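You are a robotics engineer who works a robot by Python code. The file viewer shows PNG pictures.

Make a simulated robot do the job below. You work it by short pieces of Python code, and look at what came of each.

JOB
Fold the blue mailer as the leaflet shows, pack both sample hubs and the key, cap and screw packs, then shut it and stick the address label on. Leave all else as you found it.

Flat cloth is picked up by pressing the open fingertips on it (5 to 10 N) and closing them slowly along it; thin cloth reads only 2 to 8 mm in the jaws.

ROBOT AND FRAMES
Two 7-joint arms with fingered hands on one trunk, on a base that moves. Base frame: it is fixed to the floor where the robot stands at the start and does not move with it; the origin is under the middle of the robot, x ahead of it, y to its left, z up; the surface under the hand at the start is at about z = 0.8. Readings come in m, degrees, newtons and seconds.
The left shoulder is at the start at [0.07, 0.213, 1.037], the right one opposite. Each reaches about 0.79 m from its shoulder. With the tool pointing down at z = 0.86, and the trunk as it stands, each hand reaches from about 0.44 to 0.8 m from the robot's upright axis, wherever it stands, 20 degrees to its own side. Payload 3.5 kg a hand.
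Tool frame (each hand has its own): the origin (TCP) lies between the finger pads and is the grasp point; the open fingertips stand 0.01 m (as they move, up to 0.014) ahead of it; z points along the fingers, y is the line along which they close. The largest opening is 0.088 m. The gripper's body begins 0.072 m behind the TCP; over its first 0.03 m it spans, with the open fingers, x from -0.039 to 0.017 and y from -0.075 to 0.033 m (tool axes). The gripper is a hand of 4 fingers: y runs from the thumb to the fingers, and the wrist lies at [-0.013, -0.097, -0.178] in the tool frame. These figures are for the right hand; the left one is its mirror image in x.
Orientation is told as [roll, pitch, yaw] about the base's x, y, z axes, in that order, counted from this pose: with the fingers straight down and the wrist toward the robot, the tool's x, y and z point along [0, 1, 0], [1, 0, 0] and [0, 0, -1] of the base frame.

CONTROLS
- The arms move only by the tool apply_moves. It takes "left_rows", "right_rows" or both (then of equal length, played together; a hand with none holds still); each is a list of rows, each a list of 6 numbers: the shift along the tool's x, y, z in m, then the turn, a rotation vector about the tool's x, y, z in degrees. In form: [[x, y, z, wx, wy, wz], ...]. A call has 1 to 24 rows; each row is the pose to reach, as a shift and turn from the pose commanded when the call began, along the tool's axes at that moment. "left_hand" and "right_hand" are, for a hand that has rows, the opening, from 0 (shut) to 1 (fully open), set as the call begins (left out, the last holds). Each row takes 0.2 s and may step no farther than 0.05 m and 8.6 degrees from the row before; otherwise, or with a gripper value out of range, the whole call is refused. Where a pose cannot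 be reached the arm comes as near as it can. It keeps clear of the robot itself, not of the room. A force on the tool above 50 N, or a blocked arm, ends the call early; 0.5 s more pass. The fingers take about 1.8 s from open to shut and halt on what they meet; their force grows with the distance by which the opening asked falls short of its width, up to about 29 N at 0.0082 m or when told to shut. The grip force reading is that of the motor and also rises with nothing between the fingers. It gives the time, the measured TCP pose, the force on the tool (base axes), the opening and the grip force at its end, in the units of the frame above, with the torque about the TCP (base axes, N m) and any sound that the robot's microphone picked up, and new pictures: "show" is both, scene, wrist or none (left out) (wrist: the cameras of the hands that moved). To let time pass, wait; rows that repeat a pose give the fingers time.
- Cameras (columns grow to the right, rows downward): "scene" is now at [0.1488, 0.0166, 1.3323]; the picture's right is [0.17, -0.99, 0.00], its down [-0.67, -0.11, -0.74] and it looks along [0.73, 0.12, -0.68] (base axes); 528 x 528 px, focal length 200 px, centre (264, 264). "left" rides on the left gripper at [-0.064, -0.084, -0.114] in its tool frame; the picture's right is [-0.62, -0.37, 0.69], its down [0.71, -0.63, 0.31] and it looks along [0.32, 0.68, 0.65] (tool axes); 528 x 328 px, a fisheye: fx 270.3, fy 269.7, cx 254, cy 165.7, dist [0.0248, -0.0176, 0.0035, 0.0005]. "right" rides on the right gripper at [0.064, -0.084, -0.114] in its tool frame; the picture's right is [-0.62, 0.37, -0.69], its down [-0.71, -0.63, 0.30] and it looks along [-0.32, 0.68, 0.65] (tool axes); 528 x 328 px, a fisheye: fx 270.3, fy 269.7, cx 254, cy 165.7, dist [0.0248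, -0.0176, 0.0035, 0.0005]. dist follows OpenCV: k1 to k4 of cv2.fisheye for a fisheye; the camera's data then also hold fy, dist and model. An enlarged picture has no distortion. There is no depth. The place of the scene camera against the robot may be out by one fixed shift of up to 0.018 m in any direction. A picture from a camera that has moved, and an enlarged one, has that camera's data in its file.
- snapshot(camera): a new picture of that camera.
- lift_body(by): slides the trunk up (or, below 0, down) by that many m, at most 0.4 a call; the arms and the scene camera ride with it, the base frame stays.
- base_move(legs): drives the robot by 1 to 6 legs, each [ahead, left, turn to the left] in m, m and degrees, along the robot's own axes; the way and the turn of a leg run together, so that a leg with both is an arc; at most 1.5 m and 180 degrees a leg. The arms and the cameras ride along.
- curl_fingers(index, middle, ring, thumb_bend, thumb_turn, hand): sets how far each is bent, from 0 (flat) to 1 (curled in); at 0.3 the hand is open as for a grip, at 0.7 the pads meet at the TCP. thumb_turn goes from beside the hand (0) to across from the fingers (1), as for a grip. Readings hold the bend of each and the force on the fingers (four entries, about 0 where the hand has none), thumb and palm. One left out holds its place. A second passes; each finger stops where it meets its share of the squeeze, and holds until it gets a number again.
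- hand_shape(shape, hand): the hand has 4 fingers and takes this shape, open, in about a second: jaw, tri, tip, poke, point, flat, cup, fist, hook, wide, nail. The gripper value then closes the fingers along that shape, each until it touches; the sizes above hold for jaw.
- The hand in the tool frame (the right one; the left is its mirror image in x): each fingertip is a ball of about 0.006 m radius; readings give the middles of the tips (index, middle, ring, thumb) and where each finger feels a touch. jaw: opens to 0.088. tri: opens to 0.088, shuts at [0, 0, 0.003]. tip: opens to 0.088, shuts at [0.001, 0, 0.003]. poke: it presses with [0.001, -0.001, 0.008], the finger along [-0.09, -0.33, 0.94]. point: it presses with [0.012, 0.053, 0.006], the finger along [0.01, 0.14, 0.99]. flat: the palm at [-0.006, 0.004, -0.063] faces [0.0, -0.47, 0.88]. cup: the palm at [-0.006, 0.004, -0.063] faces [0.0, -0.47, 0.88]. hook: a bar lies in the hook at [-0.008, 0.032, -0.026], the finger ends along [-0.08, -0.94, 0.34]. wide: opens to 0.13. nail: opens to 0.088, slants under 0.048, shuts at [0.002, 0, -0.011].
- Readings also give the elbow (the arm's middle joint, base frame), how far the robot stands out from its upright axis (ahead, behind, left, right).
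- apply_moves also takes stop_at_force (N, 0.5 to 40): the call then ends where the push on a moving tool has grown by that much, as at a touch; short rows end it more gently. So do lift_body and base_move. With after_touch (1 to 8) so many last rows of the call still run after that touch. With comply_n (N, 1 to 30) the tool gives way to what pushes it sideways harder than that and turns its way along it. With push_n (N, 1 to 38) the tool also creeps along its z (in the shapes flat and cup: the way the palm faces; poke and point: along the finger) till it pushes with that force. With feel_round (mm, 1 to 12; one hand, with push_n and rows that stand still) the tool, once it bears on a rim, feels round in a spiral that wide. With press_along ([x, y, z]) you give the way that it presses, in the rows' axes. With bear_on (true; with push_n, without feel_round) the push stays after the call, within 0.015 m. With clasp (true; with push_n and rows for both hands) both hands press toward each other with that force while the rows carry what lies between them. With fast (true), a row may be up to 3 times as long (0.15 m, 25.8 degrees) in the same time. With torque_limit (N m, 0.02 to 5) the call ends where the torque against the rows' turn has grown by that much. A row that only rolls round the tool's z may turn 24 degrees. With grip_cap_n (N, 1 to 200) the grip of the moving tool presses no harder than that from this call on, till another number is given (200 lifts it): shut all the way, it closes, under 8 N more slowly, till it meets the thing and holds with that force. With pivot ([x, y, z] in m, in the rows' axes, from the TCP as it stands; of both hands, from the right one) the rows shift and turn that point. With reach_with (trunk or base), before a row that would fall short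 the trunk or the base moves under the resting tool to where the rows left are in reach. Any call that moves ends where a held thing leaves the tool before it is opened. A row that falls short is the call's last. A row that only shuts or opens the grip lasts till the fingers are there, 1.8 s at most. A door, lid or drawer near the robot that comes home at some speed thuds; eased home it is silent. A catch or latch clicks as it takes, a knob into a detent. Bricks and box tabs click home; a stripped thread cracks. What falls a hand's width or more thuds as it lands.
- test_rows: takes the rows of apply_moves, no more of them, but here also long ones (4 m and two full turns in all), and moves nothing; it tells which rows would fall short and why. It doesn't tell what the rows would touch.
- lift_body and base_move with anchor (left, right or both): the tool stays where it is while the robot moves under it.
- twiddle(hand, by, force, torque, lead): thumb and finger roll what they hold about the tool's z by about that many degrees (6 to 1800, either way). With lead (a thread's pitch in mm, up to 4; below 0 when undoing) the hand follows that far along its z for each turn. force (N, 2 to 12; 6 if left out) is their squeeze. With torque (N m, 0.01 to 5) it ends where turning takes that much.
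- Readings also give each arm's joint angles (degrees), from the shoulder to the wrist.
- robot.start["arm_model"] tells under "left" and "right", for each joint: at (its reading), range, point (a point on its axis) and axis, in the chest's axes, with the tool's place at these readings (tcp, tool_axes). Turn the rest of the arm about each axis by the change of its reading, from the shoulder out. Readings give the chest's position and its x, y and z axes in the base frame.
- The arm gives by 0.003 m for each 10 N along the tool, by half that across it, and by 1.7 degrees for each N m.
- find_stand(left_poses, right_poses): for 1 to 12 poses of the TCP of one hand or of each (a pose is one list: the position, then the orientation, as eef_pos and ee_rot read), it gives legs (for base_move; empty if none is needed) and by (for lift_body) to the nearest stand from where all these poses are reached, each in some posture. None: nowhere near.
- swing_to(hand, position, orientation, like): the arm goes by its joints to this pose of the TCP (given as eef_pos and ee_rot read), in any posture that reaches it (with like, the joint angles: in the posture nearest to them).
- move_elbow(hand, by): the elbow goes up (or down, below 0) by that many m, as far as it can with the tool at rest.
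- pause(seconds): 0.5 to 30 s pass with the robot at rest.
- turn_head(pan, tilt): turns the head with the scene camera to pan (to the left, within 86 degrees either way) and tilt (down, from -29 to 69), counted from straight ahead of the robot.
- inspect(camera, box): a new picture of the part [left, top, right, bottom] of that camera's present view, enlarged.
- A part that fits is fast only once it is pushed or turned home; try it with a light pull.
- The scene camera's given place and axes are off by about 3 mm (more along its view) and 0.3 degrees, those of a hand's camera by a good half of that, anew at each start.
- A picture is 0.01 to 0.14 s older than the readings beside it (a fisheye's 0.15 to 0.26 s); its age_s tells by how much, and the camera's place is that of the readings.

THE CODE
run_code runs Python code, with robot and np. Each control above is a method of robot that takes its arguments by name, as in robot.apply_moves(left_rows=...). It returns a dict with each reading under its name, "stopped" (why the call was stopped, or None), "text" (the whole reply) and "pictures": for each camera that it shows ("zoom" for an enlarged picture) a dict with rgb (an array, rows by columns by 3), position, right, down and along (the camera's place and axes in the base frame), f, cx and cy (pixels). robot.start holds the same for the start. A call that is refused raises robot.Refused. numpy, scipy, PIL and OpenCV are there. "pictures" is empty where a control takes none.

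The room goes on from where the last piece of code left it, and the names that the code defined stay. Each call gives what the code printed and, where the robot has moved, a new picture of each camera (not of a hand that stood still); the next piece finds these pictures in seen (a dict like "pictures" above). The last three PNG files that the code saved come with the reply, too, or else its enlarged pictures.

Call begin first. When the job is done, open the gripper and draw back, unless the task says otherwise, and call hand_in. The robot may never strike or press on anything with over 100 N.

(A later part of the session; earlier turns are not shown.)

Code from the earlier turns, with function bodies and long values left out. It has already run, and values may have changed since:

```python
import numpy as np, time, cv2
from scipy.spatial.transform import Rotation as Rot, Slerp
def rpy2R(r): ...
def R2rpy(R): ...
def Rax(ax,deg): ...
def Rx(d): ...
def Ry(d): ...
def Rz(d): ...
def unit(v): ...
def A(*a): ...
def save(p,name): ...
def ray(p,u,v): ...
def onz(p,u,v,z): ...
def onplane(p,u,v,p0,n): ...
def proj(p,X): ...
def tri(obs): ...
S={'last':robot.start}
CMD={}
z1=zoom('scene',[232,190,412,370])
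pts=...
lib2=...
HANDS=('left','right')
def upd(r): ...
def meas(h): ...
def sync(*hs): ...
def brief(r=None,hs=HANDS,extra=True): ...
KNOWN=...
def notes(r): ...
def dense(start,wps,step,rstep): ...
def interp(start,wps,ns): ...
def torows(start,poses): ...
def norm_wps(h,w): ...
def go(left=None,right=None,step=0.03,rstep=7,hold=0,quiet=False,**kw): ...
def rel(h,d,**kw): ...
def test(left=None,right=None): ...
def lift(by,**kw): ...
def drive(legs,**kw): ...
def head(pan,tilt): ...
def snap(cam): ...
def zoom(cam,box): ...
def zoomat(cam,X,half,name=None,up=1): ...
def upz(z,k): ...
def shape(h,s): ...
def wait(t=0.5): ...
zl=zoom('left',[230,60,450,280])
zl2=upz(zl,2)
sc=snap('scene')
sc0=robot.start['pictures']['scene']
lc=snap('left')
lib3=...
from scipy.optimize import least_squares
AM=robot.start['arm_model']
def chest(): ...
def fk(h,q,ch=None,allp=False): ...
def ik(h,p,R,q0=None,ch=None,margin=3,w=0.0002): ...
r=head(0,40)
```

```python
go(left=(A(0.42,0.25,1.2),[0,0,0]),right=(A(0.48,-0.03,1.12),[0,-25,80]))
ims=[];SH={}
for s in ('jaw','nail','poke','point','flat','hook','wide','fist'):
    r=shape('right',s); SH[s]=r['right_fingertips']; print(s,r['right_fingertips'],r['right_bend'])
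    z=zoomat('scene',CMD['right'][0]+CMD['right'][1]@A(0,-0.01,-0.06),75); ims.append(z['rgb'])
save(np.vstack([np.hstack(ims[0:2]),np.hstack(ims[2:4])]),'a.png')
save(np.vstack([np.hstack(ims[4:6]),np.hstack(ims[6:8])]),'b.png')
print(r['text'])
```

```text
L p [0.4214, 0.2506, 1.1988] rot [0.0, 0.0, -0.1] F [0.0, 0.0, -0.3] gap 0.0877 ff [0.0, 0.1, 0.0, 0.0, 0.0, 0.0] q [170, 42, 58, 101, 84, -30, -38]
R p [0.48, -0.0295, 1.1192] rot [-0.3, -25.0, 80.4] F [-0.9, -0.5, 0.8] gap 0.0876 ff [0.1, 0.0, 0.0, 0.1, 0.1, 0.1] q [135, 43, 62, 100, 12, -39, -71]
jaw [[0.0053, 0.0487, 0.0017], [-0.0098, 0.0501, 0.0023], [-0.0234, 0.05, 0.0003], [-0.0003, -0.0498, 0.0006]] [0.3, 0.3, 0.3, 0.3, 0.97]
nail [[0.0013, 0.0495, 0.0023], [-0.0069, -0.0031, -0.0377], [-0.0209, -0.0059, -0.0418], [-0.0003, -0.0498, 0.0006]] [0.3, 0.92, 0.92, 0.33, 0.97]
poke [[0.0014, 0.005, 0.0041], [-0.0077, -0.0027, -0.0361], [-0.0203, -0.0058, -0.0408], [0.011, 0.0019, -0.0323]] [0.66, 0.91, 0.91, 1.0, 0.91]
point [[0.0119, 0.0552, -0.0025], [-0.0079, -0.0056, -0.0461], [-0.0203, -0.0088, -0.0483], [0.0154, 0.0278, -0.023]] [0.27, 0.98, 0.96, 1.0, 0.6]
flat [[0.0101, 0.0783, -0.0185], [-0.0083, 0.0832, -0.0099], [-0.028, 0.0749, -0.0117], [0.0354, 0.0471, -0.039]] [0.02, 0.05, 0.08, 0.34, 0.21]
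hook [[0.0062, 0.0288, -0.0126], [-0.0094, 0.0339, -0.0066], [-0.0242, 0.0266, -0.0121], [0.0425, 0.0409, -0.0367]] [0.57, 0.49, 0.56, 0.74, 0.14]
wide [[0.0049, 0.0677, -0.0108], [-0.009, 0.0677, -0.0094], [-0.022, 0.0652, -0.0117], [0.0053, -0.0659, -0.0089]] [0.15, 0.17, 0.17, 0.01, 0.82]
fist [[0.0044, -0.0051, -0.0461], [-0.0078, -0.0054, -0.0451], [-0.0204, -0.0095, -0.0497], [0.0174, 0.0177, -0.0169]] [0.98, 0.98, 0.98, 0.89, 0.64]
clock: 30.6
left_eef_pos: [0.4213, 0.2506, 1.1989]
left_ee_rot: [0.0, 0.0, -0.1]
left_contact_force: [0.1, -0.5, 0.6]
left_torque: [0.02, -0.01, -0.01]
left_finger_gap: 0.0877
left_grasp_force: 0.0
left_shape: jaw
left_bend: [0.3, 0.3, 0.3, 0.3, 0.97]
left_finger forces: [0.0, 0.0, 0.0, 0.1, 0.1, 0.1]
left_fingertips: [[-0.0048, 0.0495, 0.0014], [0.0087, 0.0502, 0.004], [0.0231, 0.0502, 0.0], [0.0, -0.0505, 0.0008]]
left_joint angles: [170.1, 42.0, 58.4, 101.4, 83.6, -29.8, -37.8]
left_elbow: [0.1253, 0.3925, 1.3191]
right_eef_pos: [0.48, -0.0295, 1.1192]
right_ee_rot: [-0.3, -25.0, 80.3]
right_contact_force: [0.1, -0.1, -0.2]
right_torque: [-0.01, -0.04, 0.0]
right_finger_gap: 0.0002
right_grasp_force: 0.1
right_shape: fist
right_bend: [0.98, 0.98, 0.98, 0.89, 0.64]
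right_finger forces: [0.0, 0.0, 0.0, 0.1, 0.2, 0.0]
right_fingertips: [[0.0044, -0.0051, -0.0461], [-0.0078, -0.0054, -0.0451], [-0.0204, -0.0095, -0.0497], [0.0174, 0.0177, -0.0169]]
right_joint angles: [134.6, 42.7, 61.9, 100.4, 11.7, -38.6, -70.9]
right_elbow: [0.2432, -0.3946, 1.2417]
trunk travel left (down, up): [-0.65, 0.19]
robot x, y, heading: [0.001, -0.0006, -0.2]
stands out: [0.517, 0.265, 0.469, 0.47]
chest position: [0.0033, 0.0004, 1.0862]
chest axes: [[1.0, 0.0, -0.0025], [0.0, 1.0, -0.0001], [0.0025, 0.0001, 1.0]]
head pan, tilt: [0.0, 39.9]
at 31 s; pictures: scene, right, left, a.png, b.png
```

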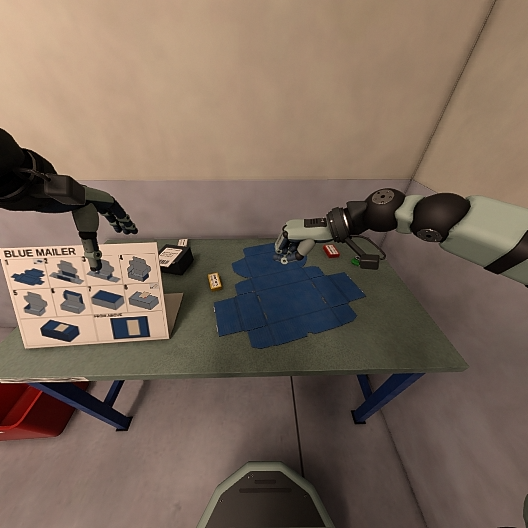

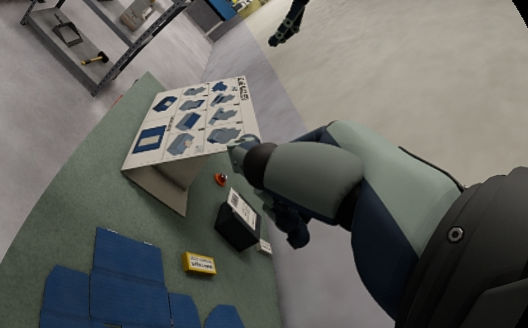

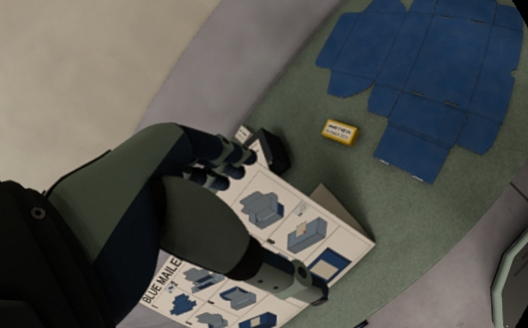

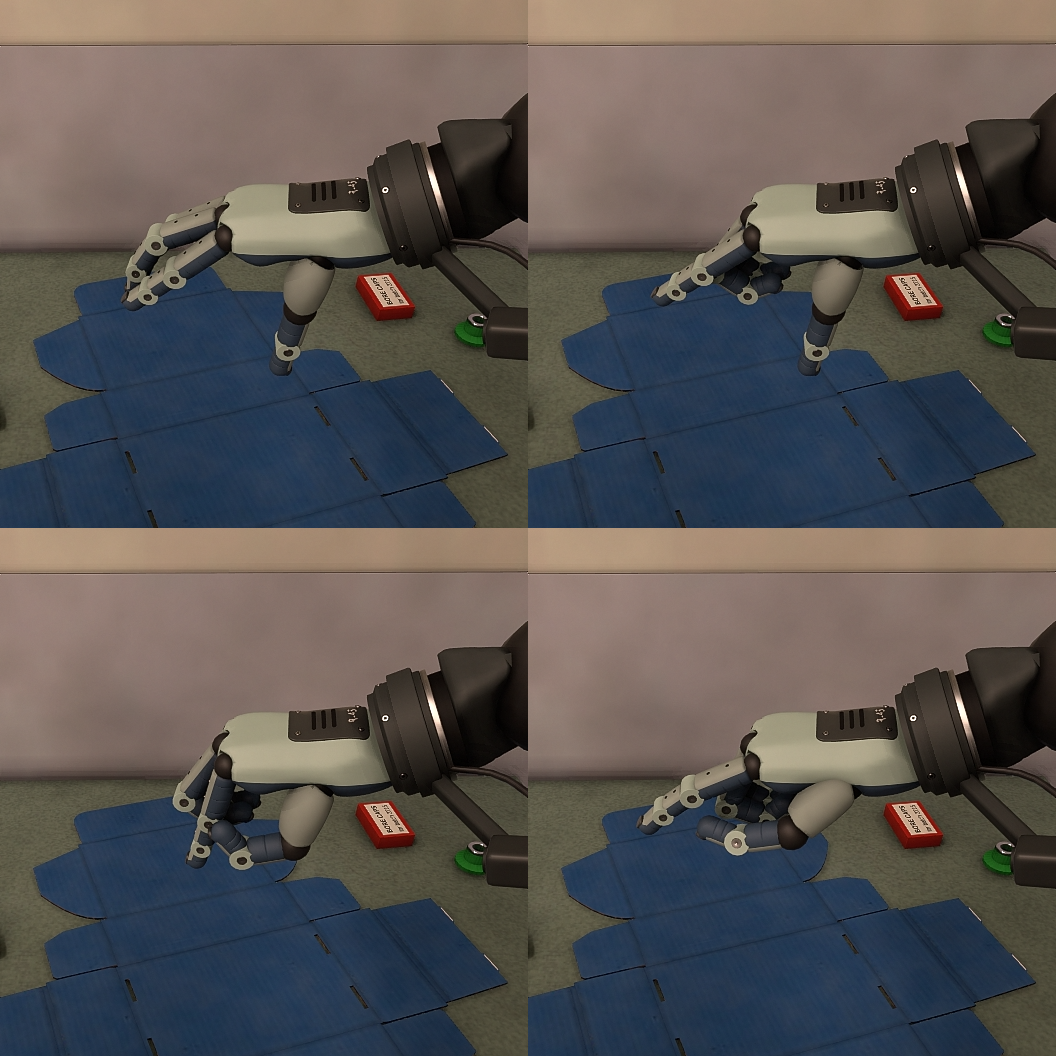

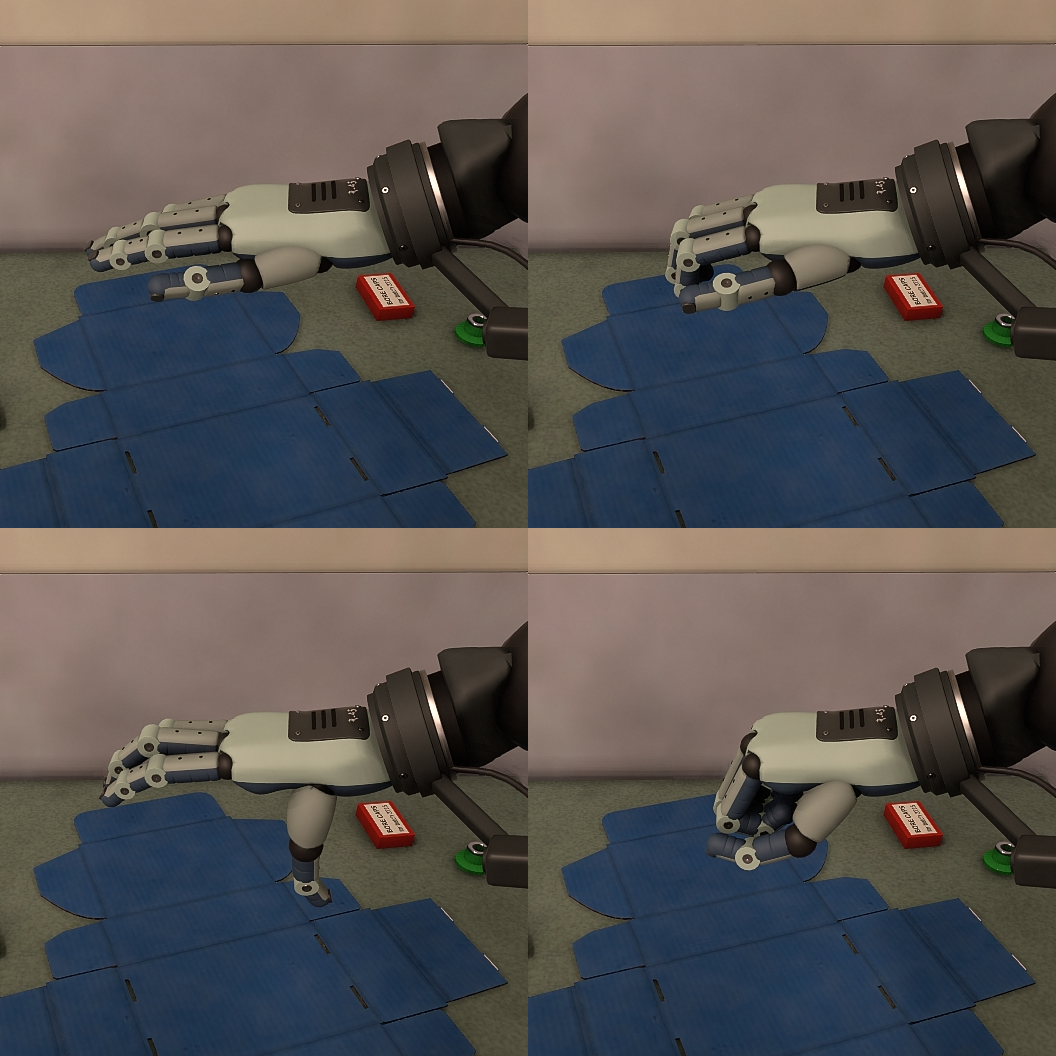

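```python
def grip(h,v,n=3,**kw):
    r=upd(robot.apply_moves(**{h+'_rows':[[0]*6]*n,h+'_hand':float(v)},**kw)); return r
go(right=(A(0.45,-0.03,1.12),[25,0,90]),quiet=True)
brief()
shape('right','nail'); ims=[]
for v in (1.0,0.55,0.3,0.05):
    r=grip('right',v,6); print(v,r['right_finger_gap'],r['right_fingertips'],r['right_bend'])
    z=zoomat('scene',CMD['right'][0]+CMD['right'][1]@A(0,0.0,-0.025),40); ims.append(z['rgb'])
save(np.vstack([np.hstack(ims[0:2]),np.hstack(ims[2:4])]),'a.png')
```

```text
L p [0.4209, 0.2516, 1.1979] rot [0.0, 0.0, -0.1] F [-0.3, 0.5, -0.3] gap 0.0877 ff [0.0, 0.1, 0.0, 0.1, 0.0, 0.1] q [170, 42, 58, 101, 84, -30, -38]
R p [0.4513, -0.0282, 1.1209] rot [25.0, -0.4, 89.9] F [-0.4, -0.6, -0.3] gap 0.0002 ff [0.0, 0.1, 0.1, 0.0, 0.0, 0.1] q [134, 19, 56, 72, 20, -82, -64]
1.0 0.0783 [[-0.0001, 0.0462, 0.0034], [-0.0071, -0.0036, -0.0391], [-0.0204, -0.006, -0.0467], [-0.0003, -0.0508, 0.001]] [0.32, 0.93, 0.95, 0.35, 0.98]
0.55 0.0491 [[0.0003, 0.0304, -0.0104], [-0.0067, -0.0033, -0.0397], [-0.0205, -0.0055, -0.046], [0.0001, -0.0319, -0.0102]] [0.55, 0.93, 0.95, 0.38, 1.0]
0.3 0.0271 [[0.0004, 0.0199, -0.0103], [-0.0067, -0.0033, -0.0397], [-0.0212, -0.0058, -0.0467], [0.0011, -0.0198, -0.0102]] [0.68, 0.93, 0.95, 0.5, 1.0]
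0.05 0.003 [[0.0039, 0.0084, -0.0096], [-0.0067, -0.0033, -0.0397], [-0.0212, -0.0058, -0.0467], [0.0023, -0.0094, -0.0111]] [0.74, 0.93, 0.95, 0.5, 1.0]
at 42 s; pictures: scene, right, a.png
```

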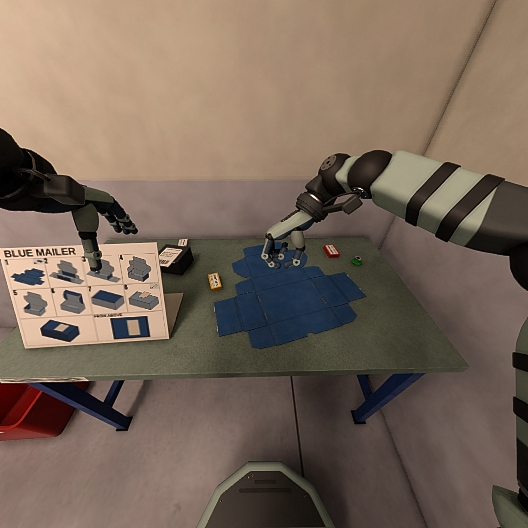

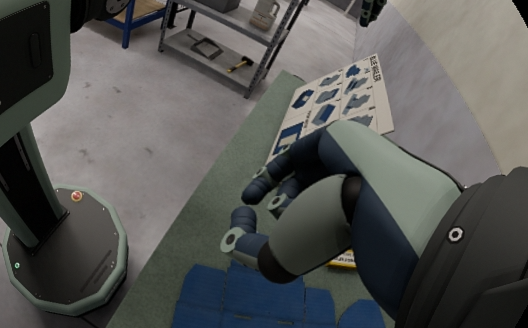

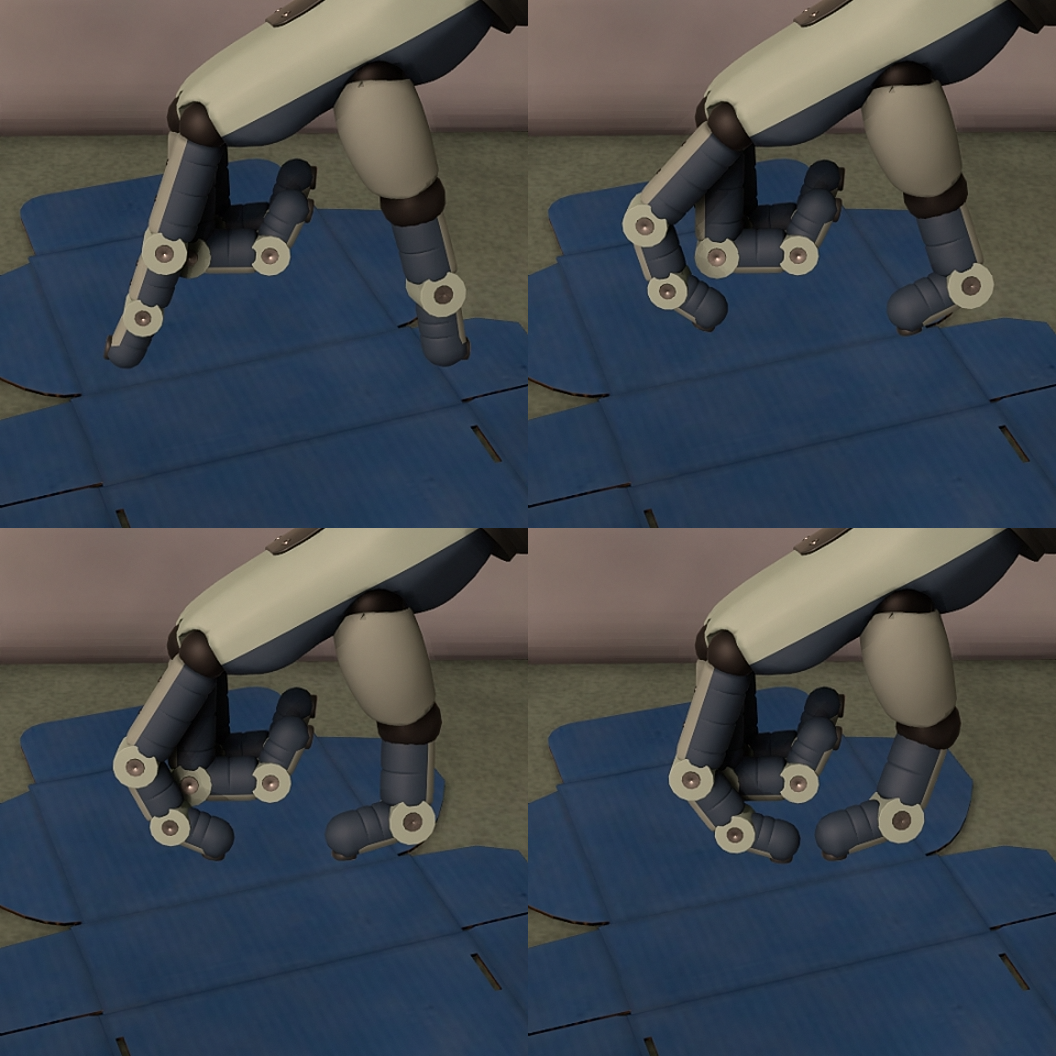

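```python
S['touch']=True
shape('right','poke')
go(right=[(A(0.48,-0.2,1.05),[0,0,45]),(A(0.50,-0.38,0.95),[0,-10,20])],quiet=True)
go(right=(A(0.50,-0.38,0.825),[0,-10,20]))
r=go(right=(A(0.50,-0.38,0.795),None),step=0.002,stop_at_force=2)
r=wait(0.5); print(r['text'])
p,R=meas('right'); tip=p+R@np.array(r['right_fingertips'][0]); print('tip',tip)
```

```text
R p [0.5005, -0.3774, 0.8243] rot [0.4, -10.0, 20.2] F [-0.3, -0.7, -0.8] gap 0.0 ff [0.0, 0.0, 0.0, 0.0, 0.1, 0.0] q [136, 80, 24, 106, 21, 0, -88]
R p [0.5015, -0.3764, 0.8083] rot [0.3, -10.3, 20.2] F [-0.3, 0.6, 1.5] gap 0.0 ff [1.7, 0.1, 0.0, 0.0, 0.0, 0.0] q [132, 78, 23, 105, 16, 1, -88]
STOPPED: stopped in row 11 (right hand): the force on the tool changed by as much as was asked; the commanded pose now lies on the row's line, as far along as the tool got
  >> right_touch: [[0.0036, 0.0018, 0.009], -, -, -]
  >> stopped in row 11 (right hand): the force on the tool changed by as much as was asked; the commanded pose now lies on the row's line, as far along as the tool got
clock: 51.9
left_eef_pos: [0.4208, 0.2494, 1.1992]
left_ee_rot: [0.0, 0.0, -0.1]
left_contact_force: [0.2, 0.8, 0.5]
left_mean force: [0.11, -0.16, -0.32]
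left_torque: [-0.02, -0.03, -0.02]
left_finger_gap: 0.0877
left_grasp_force: 0.1
left_shape: jaw
left_bend: [0.3, 0.3, 0.3, 0.3, 0.97]
left_finger forces: [0.1, 0.0, 0.1, 0.0, 0.0, 0.1]
left_fingertips: [[-0.0048, 0.0495, 0.0014], [0.0087, 0.0502, 0.004], [0.0231, 0.0502, 0.0], [0.0, -0.0505, 0.0008]]
left_joint angles: [170.0, 42.0, 58.3, 101.3, 83.5, -29.7, -37.8]
left_elbow: [0.1258, 0.3913, 1.3144]
right_eef_pos: [0.5013, -0.3765, 0.8084]
right_ee_rot: [0.3, -10.3, 20.2]
right_contact_force: [-1.4, -0.5, 2.4]
right_mean force: [-0.51, 0.41, 1.64]
right_torque: [0.01, -0.01, 0.03]
right_finger_gap: 0.0
right_grasp_force: 0.0
right_shape: poke
right_bend: [0.71, 0.93, 0.95, 1.0, 1.0]
right_finger forces: [2.8, 0.1, 0.1, 0.0, 0.0, 0.0]
right_fingertips: [[0.0014, -0.0001, 0.0028], [-0.0074, -0.0027, -0.0388], [-0.0207, -0.006, -0.0463], [0.0041, -0.0029, -0.0345]]
right_touch: [[0.0049, 0.003, 0.0092], -, -, -]
right_joint angles: [131.8, 78.2, 23.2, 105.1, 16.1, 0.6, -87.5]
right_elbow: [0.1422, -0.5002, 1.1142]
trunk travel left (down, up): [-0.65, 0.19]
robot x, y, heading: [0.001, -0.0006, -0.2]
stands out: [0.537, 0.265, 0.468, 0.566]
chest position: [0.0014, -0.0005, 1.0876]
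chest axes: [[1.0, 0.0, -0.0017], [0.0, 1.0, 0.0004], [0.0017, -0.0004, 1.0]]
head pan, tilt: [0.0, 39.9]
tip [ 0.5012 -0.375   0.8056]
at 52 s; pictures: scene, right
```

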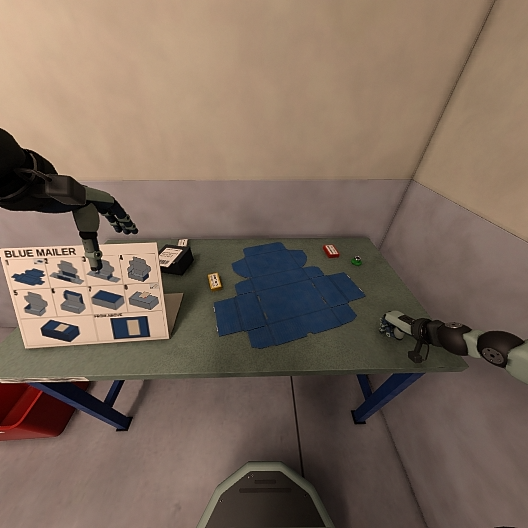

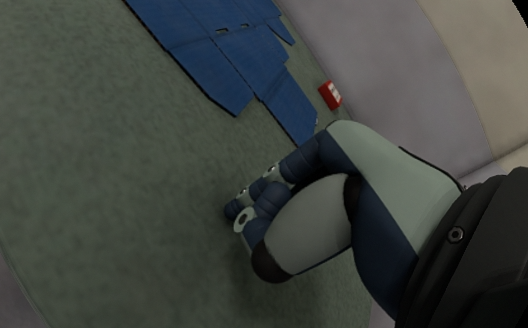

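```python
S['touch']=False
sync('right'); rel('right',[0,0,0.01],quiet=True)
za=zoom('right',[190,30,330,170]); save(upz(za,2),'a.png')
zb=zoom('right',[110,0,250,120]); save(upz(zb,2),'b.png')
```

```text
at 53 s; pictures: scene, right, a.png, b.png
```

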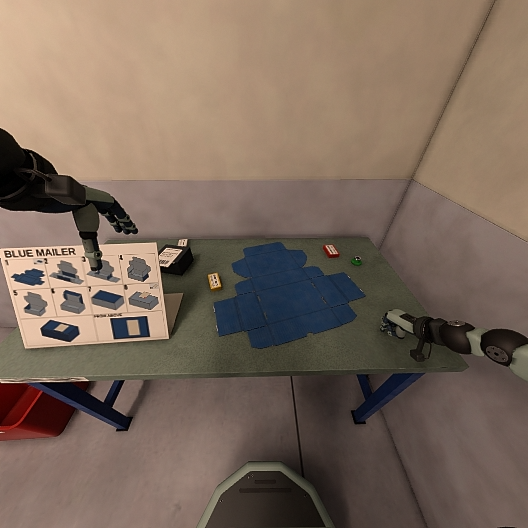

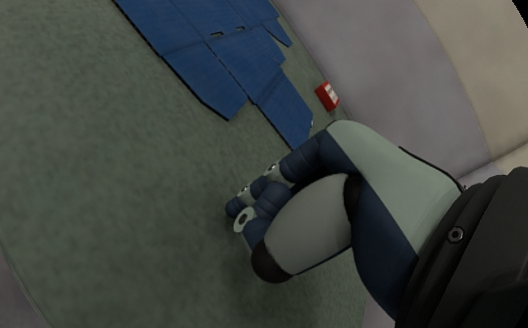

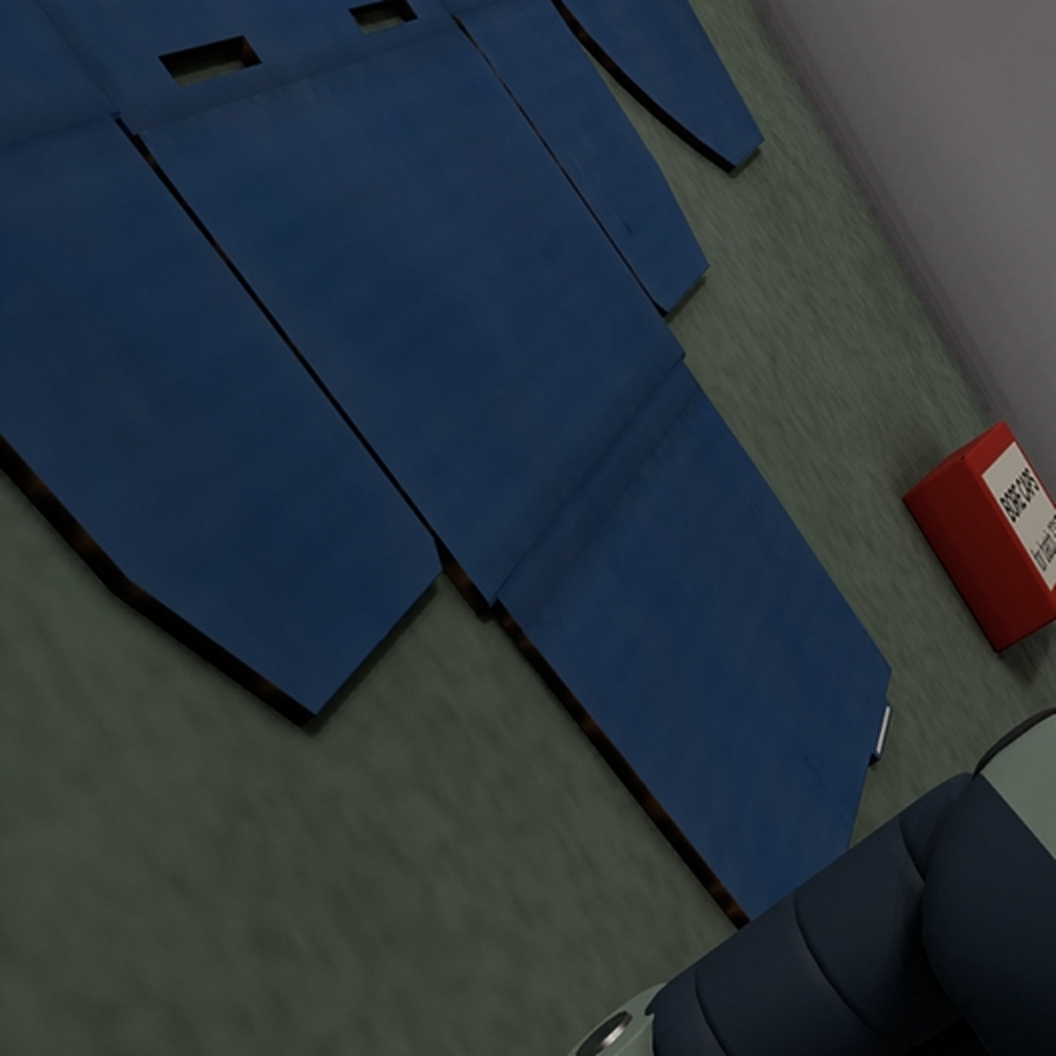

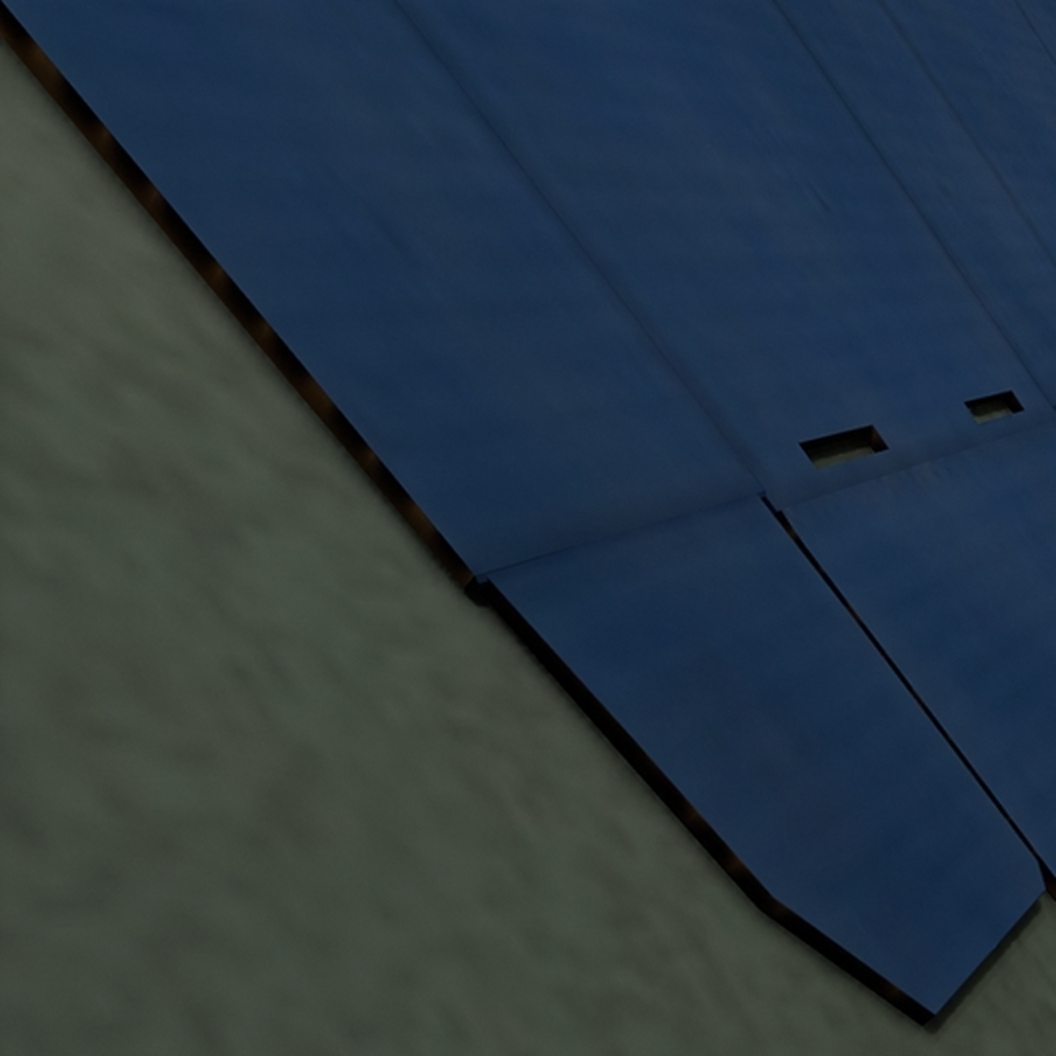

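```python
def ortho(p,z,xr,yr,res=0.0007):
    xs=np.arange(xr[1],xr[0],-res); ys=np.arange(yr[1],yr[0],-res)
    Y,X=np.meshgrid(ys,xs); P=np.stack([X.ravel(),Y.ravel(),np.full(X.size,z)],1)
    uv=proj(p,P).astype(np.float32).reshape(X.shape+(2,))
    return cv2.remap(p['rgb'],uv[...,0],uv[...,1],cv2.INTER_CUBIC)
def bright(im,g=0.7): return (255*(im/255.0)**g).astype(np.uint8)
go(right=[(A(0.50,-0.38,1.0),None),(A(0.55,-0.33,1.05),[0,0,0])],left=[(A(0.42,0.2,1.2),None),(A(0.5,0.17,1.1),[0,0,0])],quiet=True)
wait(0.5)
zs=zoomat('scene',A(0.70,-0.09,0.8),85)
zr=zoom('right',[0,0,260,260]); zl=zoom('left',[290,0,528,238])
O=[ortho(z,0.803,(0.40,1.06),(-0.44,0.24)) for z in (zs,zr,zl)]
save(bright(O[0]),'a.png'); save(bright(O[1]),'b.png'); save(bright(O[2]),'c.png')
```

```text
at 57 s; pictures: scene, right, left, a.png, b.png, c.png
```

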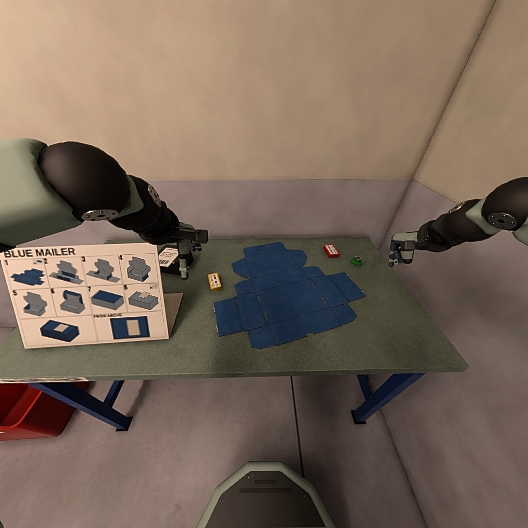

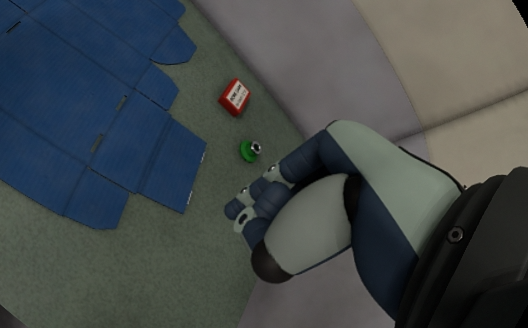

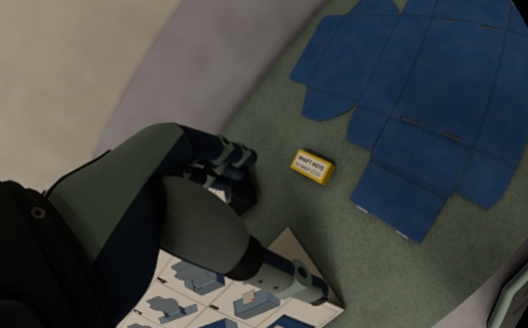

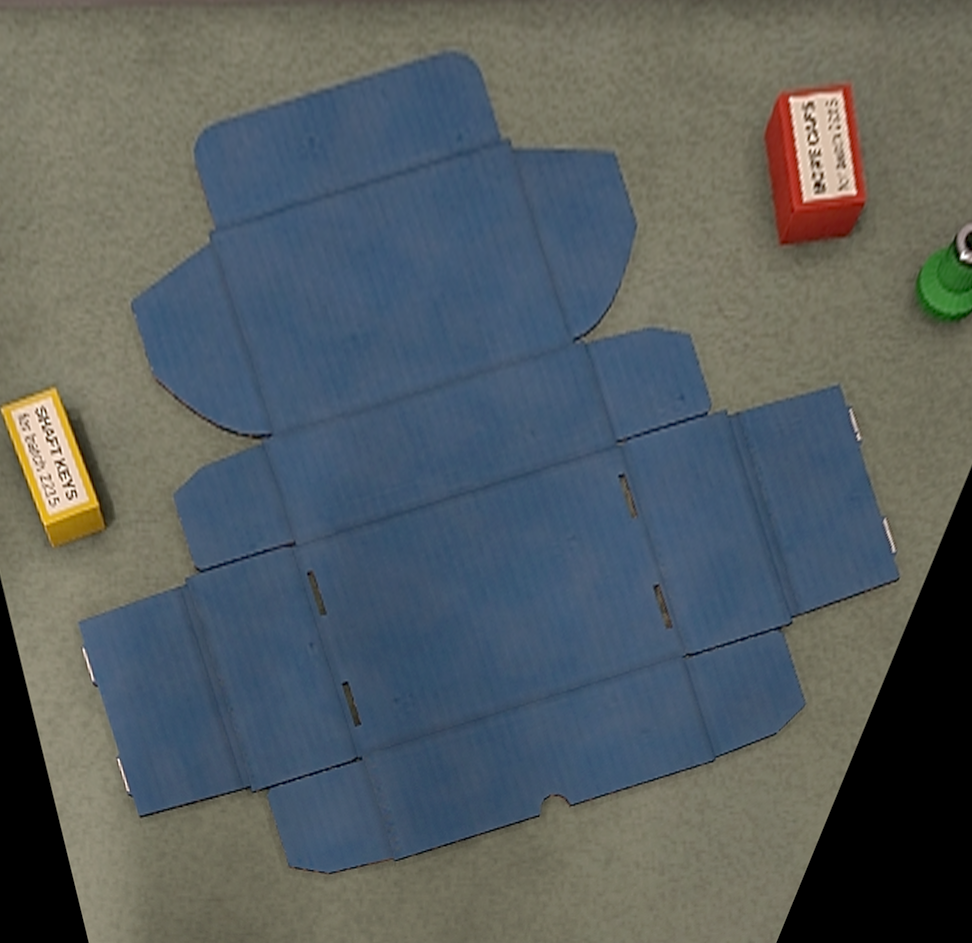

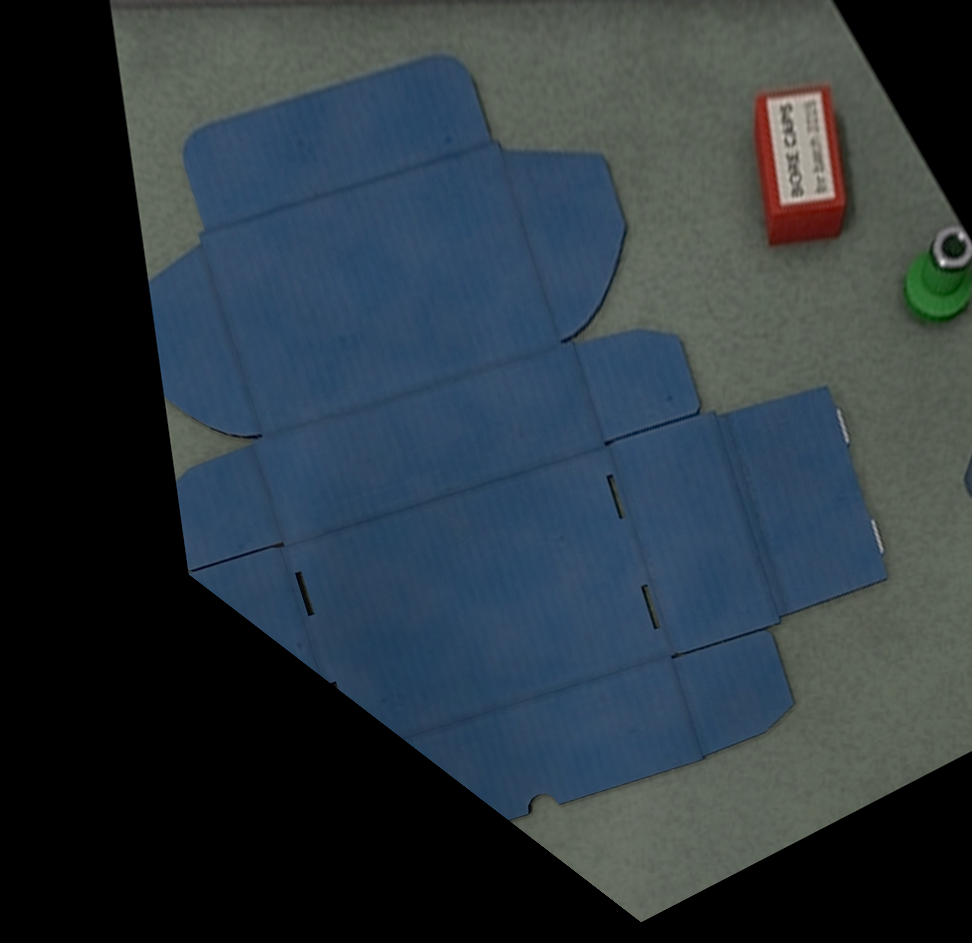

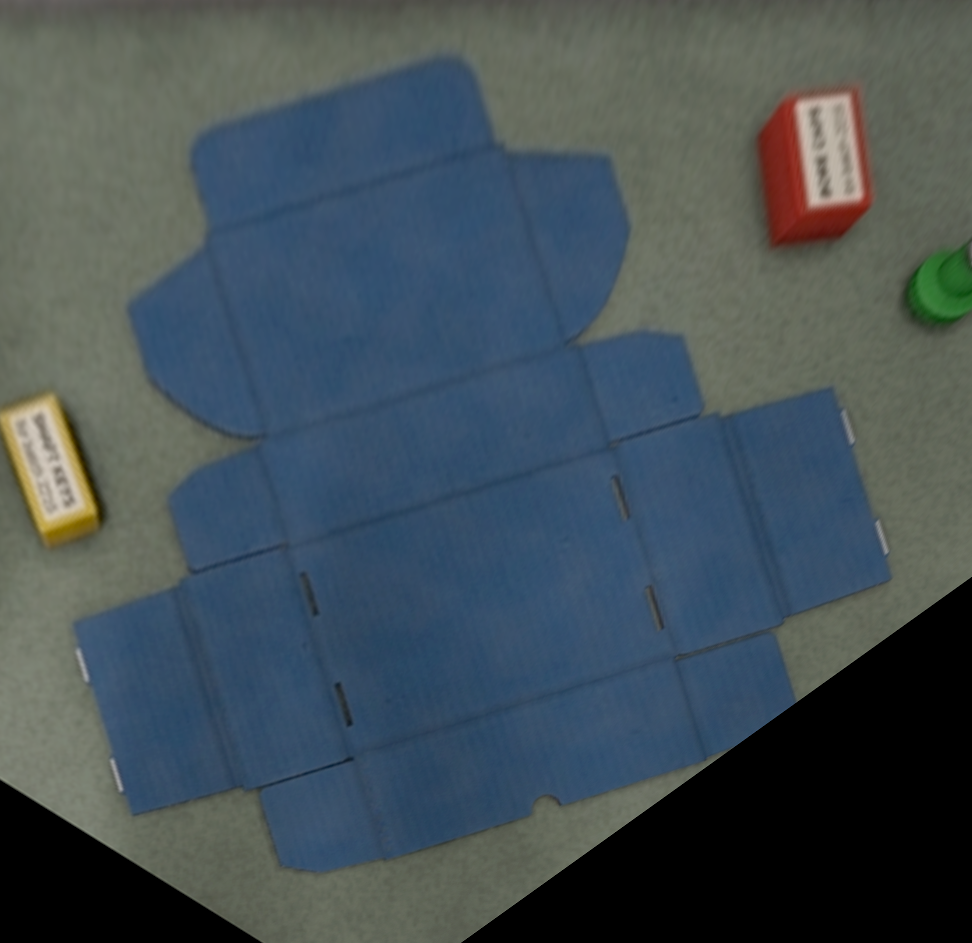

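```python
lib4=r'''
SOFF=A(-0.0007,0.007,0.0)
def fixp(p,cam):
    p=dict(p)
    if cam=='scene': p['position']=np.array(p['position'])+chest()[1]@SOFF
    return p
def snap(cam): return fixp(robot.snapshot(camera=cam)['pictures'][cam],cam)
def zoom(cam,box): return fixp(robot.inspect(camera=cam,box=[int(round(b)) for b in box])['pictures']['zoom'],cam)
def bright(im,g=0.7): return (255*(im/255.0)**g).astype(np.uint8)
def B2W(P):
    P=np.array(P,float); return P@Rz(BOX['yaw']).T+A(BOX['x'],BOX['y'],0.8)
def W2B(P):
    P=np.array(P,float); return (P-A(BOX['x'],BOX['y'],0.8))@Rz(BOX['yaw'])
def orthoB(p,w,ur,vr,res=0.0006,grid=0.05):
    us=np.arange(ur[1],ur[0],-res); vs=np.arange(vr[1],vr[0],-res)
    V,U=np.meshgrid(vs,us); P=B2W(np.stack([U.ravel(),V.ravel(),np.full(U.size,w)],1))
    uv=proj(p,P).astype(np.float32).reshape(U.shape+(2,))
    return bright(cv2.remap(p['rgb'],uv[...,0],uv[...,1],cv2.INTER_CUBIC))
'''
open('lib4.py','w').write(lib4); exec(lib4)
zs=fixp(zs,'scene')
def o2w(c,r): return A(1.06-r*0.0007-0.0007,0.24-c*0.0007+0.007)
cs=np.array([o2w(*x) for x in ((80,622),(140,814),(838,386),(899,578))])
c=cs.mean(0); d=(cs[0]+cs[1]-cs[2]-cs[3]); yaw=np.degrees(np.arctan2(-d[0],d[1]))
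BOX={'x':c[0],'y':c[1],'yaw':yaw}; print(BOX)
zs2=zoomat('scene',A(0.64,-0.1,0.8),80)
save(orthoB(zs2,0.003,(-0.2,0.40),(-0.3,0.3),0.0005),'a.png')
```

```text
{'x': np.float64(0.6393000000000001), 'y': np.float64(-0.095475), 'yaw': np.float64(17.28302885088117)}
at 57 s; pictures: a.png
```

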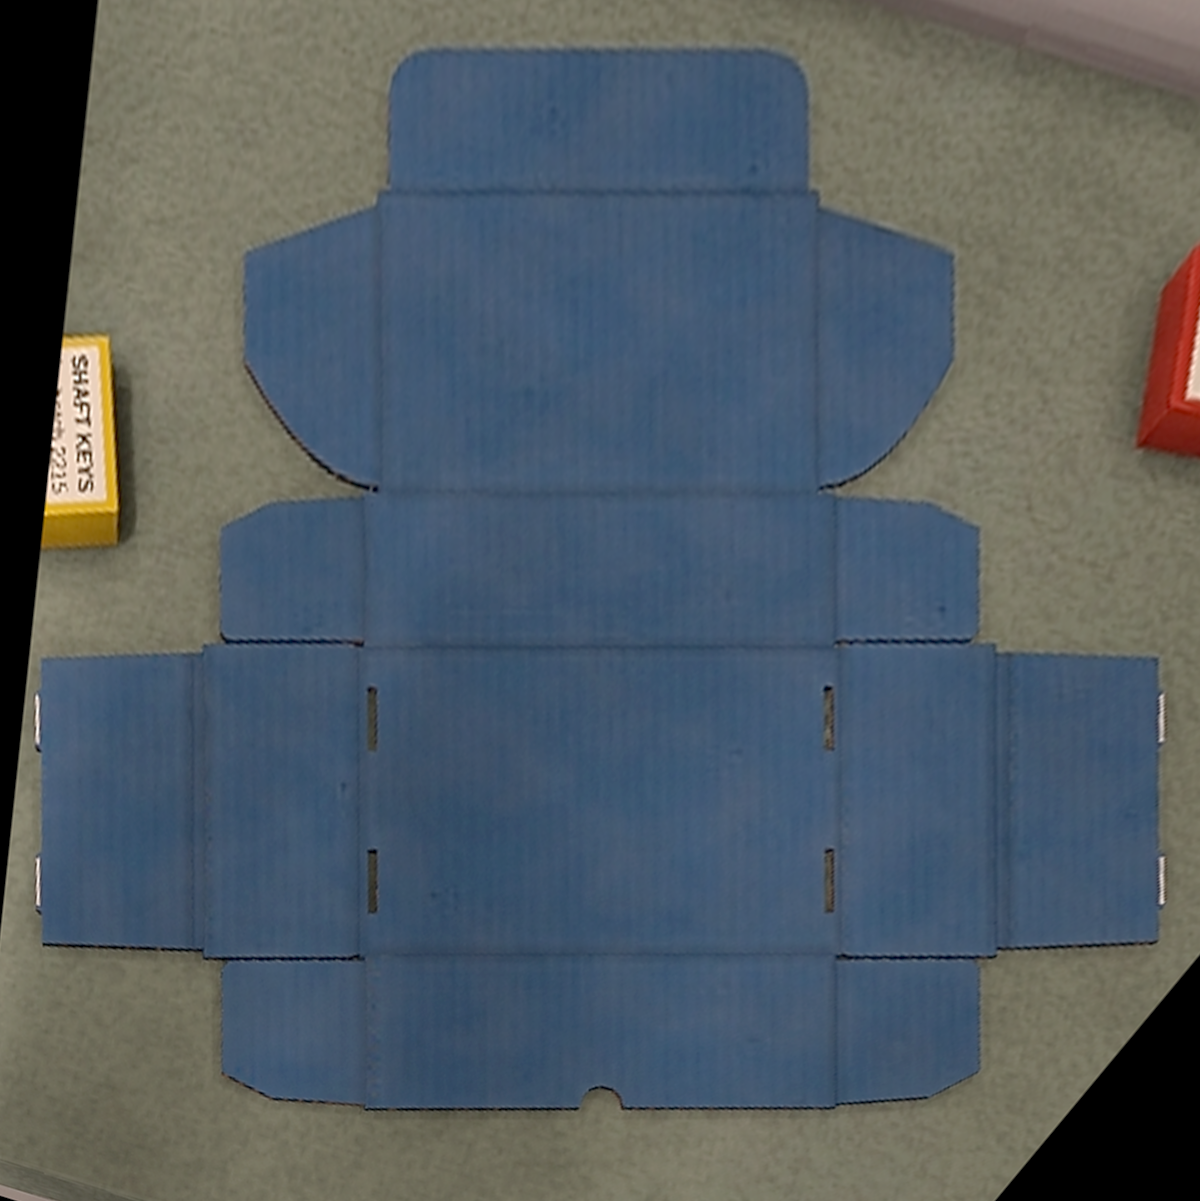

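```python
lib5=r'''
def mir(P): return [(u,-v) for u,v in P]
EAR=[(0.080,0.1175),(0.080,0.186),(0.084,0.1895),(0.137,0.1895),(0.149,0.165),(0.152,0.1175)]
WING=[(0.156,0.109),(0.159,0.122),(0.168,0.138),(0.187,0.157),(0.220,0.177),(0.273,0.177),(0.296,0.109)]
PAN={'base':(None,None,None,[(-0.077,-0.1205),(-0.077,0.1205),(0.077,0.1205),(0.077,-0.1205)]),
'F':('base',(-0.077,0),(0,1),[(-0.077,-0.1175),(-0.154,-0.1175),(-0.154,-0.011),(-0.146,-0.008),(-0.143,0),(-0.146,0.008),(-0.154,0.011),(-0.154,0.1175),(-0.077,0.1175)]),
'B':('base',(0.077,0),(0,-1),[(0.077,-0.1175),(0.154,-0.1175),(0.154,0.1175),(0.077,0.1175)]),
'lid':('B',(0.154,0),(0,-1),[(0.154,-0.109),(0.304,-0.109),(0.304,0.109),(0.154,0.109)]),
'T':('lid',(0.304,0),(0,-1),[(0.304,-0.105),(0.355,-0.105),(0.370,-0.099),(0.376,-0.085),(0.376,0.085),(0.370,0.099),(0.355,0.105),(0.304,0.105)])}
for s,sg in (('L',1),('R',-1)):
    m=(lambda P:P) if sg>0 else mir
    PAN['eB'+s]=('B',(0,sg*0.1175),(sg,0),m(EAR))
    PAN['eF'+s]=('F',(0,sg*0.1175),(sg,0),m([(-u,v) for u,v in EAR]))
    PAN['w'+s]=('lid',(0,sg*0.109),(sg,0),m(WING))
    PAN['o'+s]=('base',(0,sg*0.1205),(sg,0),m([(-0.078,0.1205),(-0.078,0.198),(0.078,0.198),(0.078,0.1205)]))
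    PAN['s'+s]=('o'+s,(0,sg*0.198),(sg,0),m([(-0.074,0.198),(-0.074,0.205),(0.074,0.205),(0.074,0.198)]))
    PAN['i'+s]=('s'+s,(0,sg*0.205),(sg,0),m([(-0.074,0.205),(-0.071,0.279),(-0.055,0.279),(-0.054,0.283),(-0.028,0.283),(-0.027,0.279),(0.027,0.279),(0.028,0.283),(0.054,0.283),(0.055,0.279),(0.071,0.279),(0.074,0.205)]))
HW=0.0015
def panT(name,ang):
    if name=='base': return np.eye(3),np.zeros(3)
    par,pt,ax,_=PAN[name]; Rp,tp=panT(par,ang); R=Rax([ax[0],ax[1],0],ang.get(name,0)+1e-9); p=A(pt[0],pt[1],HW)
    return Rp@R,Rp@(p-R@p)+tp
def panP(name,uvw,ang=None):
    ang=ANG if ang is None else ang
    R,t=panT(name,ang); P=np.array(uvw,float); return B2W(P@R.T+t)
def panPoly(name,ang=None,w=0.0015):
    return panP(name,[(u,v,w) for u,v in PAN[name][3]],ang)
def overlay(p,ang=None,name=None,col=(255,255,0),only=None,g=0.7):
    im=np.ascontiguousarray(bright(p['rgb'],g))
    for k in (only or PAN):
        P=panPoly(k,ang); P=np.vstack([P,P[:1]])
        Q=np.vstack([np.linspace(P[i],P[i+1],6) for i in range(len(P)-1)])
        if ((Q-p['position'])@p['along']).min()<0.01: continue
        uv=proj(p,Q); cv2.polylines(im,[(uv*16).astype(np.int32)],False,col,1,cv2.LINE_AA,4)
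    if name: save(im,name)
    return im
'''
open('lib5.py','w').write(lib5); exec(lib5); ANG={}
overlay(upz(zs2,2),name='a.png')
sc=snap('scene'); print('corner',onplane(sc,412,180,A(1.085,0,0),A(1,0,0)), 'floor', onz(sc,400,420,0),onz(sc,440,520,0))
print('table edge',onz(sc,0,378,0.8),onz(sc,264,372,0.8),onz(sc,467,366,0.8),onz(sc,369,237,0.8))
```

```text
corner [ 1.085  -0.6622  1.0952] floor [ 0.4429 -0.7534  0.    ] [ 0.0991 -0.7448  0.    ]
table edge [0.3675 0.7238 0.8   ] [0.3825 0.0064 0.8   ] [ 0.3982 -0.569   0.8   ] [ 1.0743 -0.5637  0.8   ]
at 57 s; pictures: a.png
```

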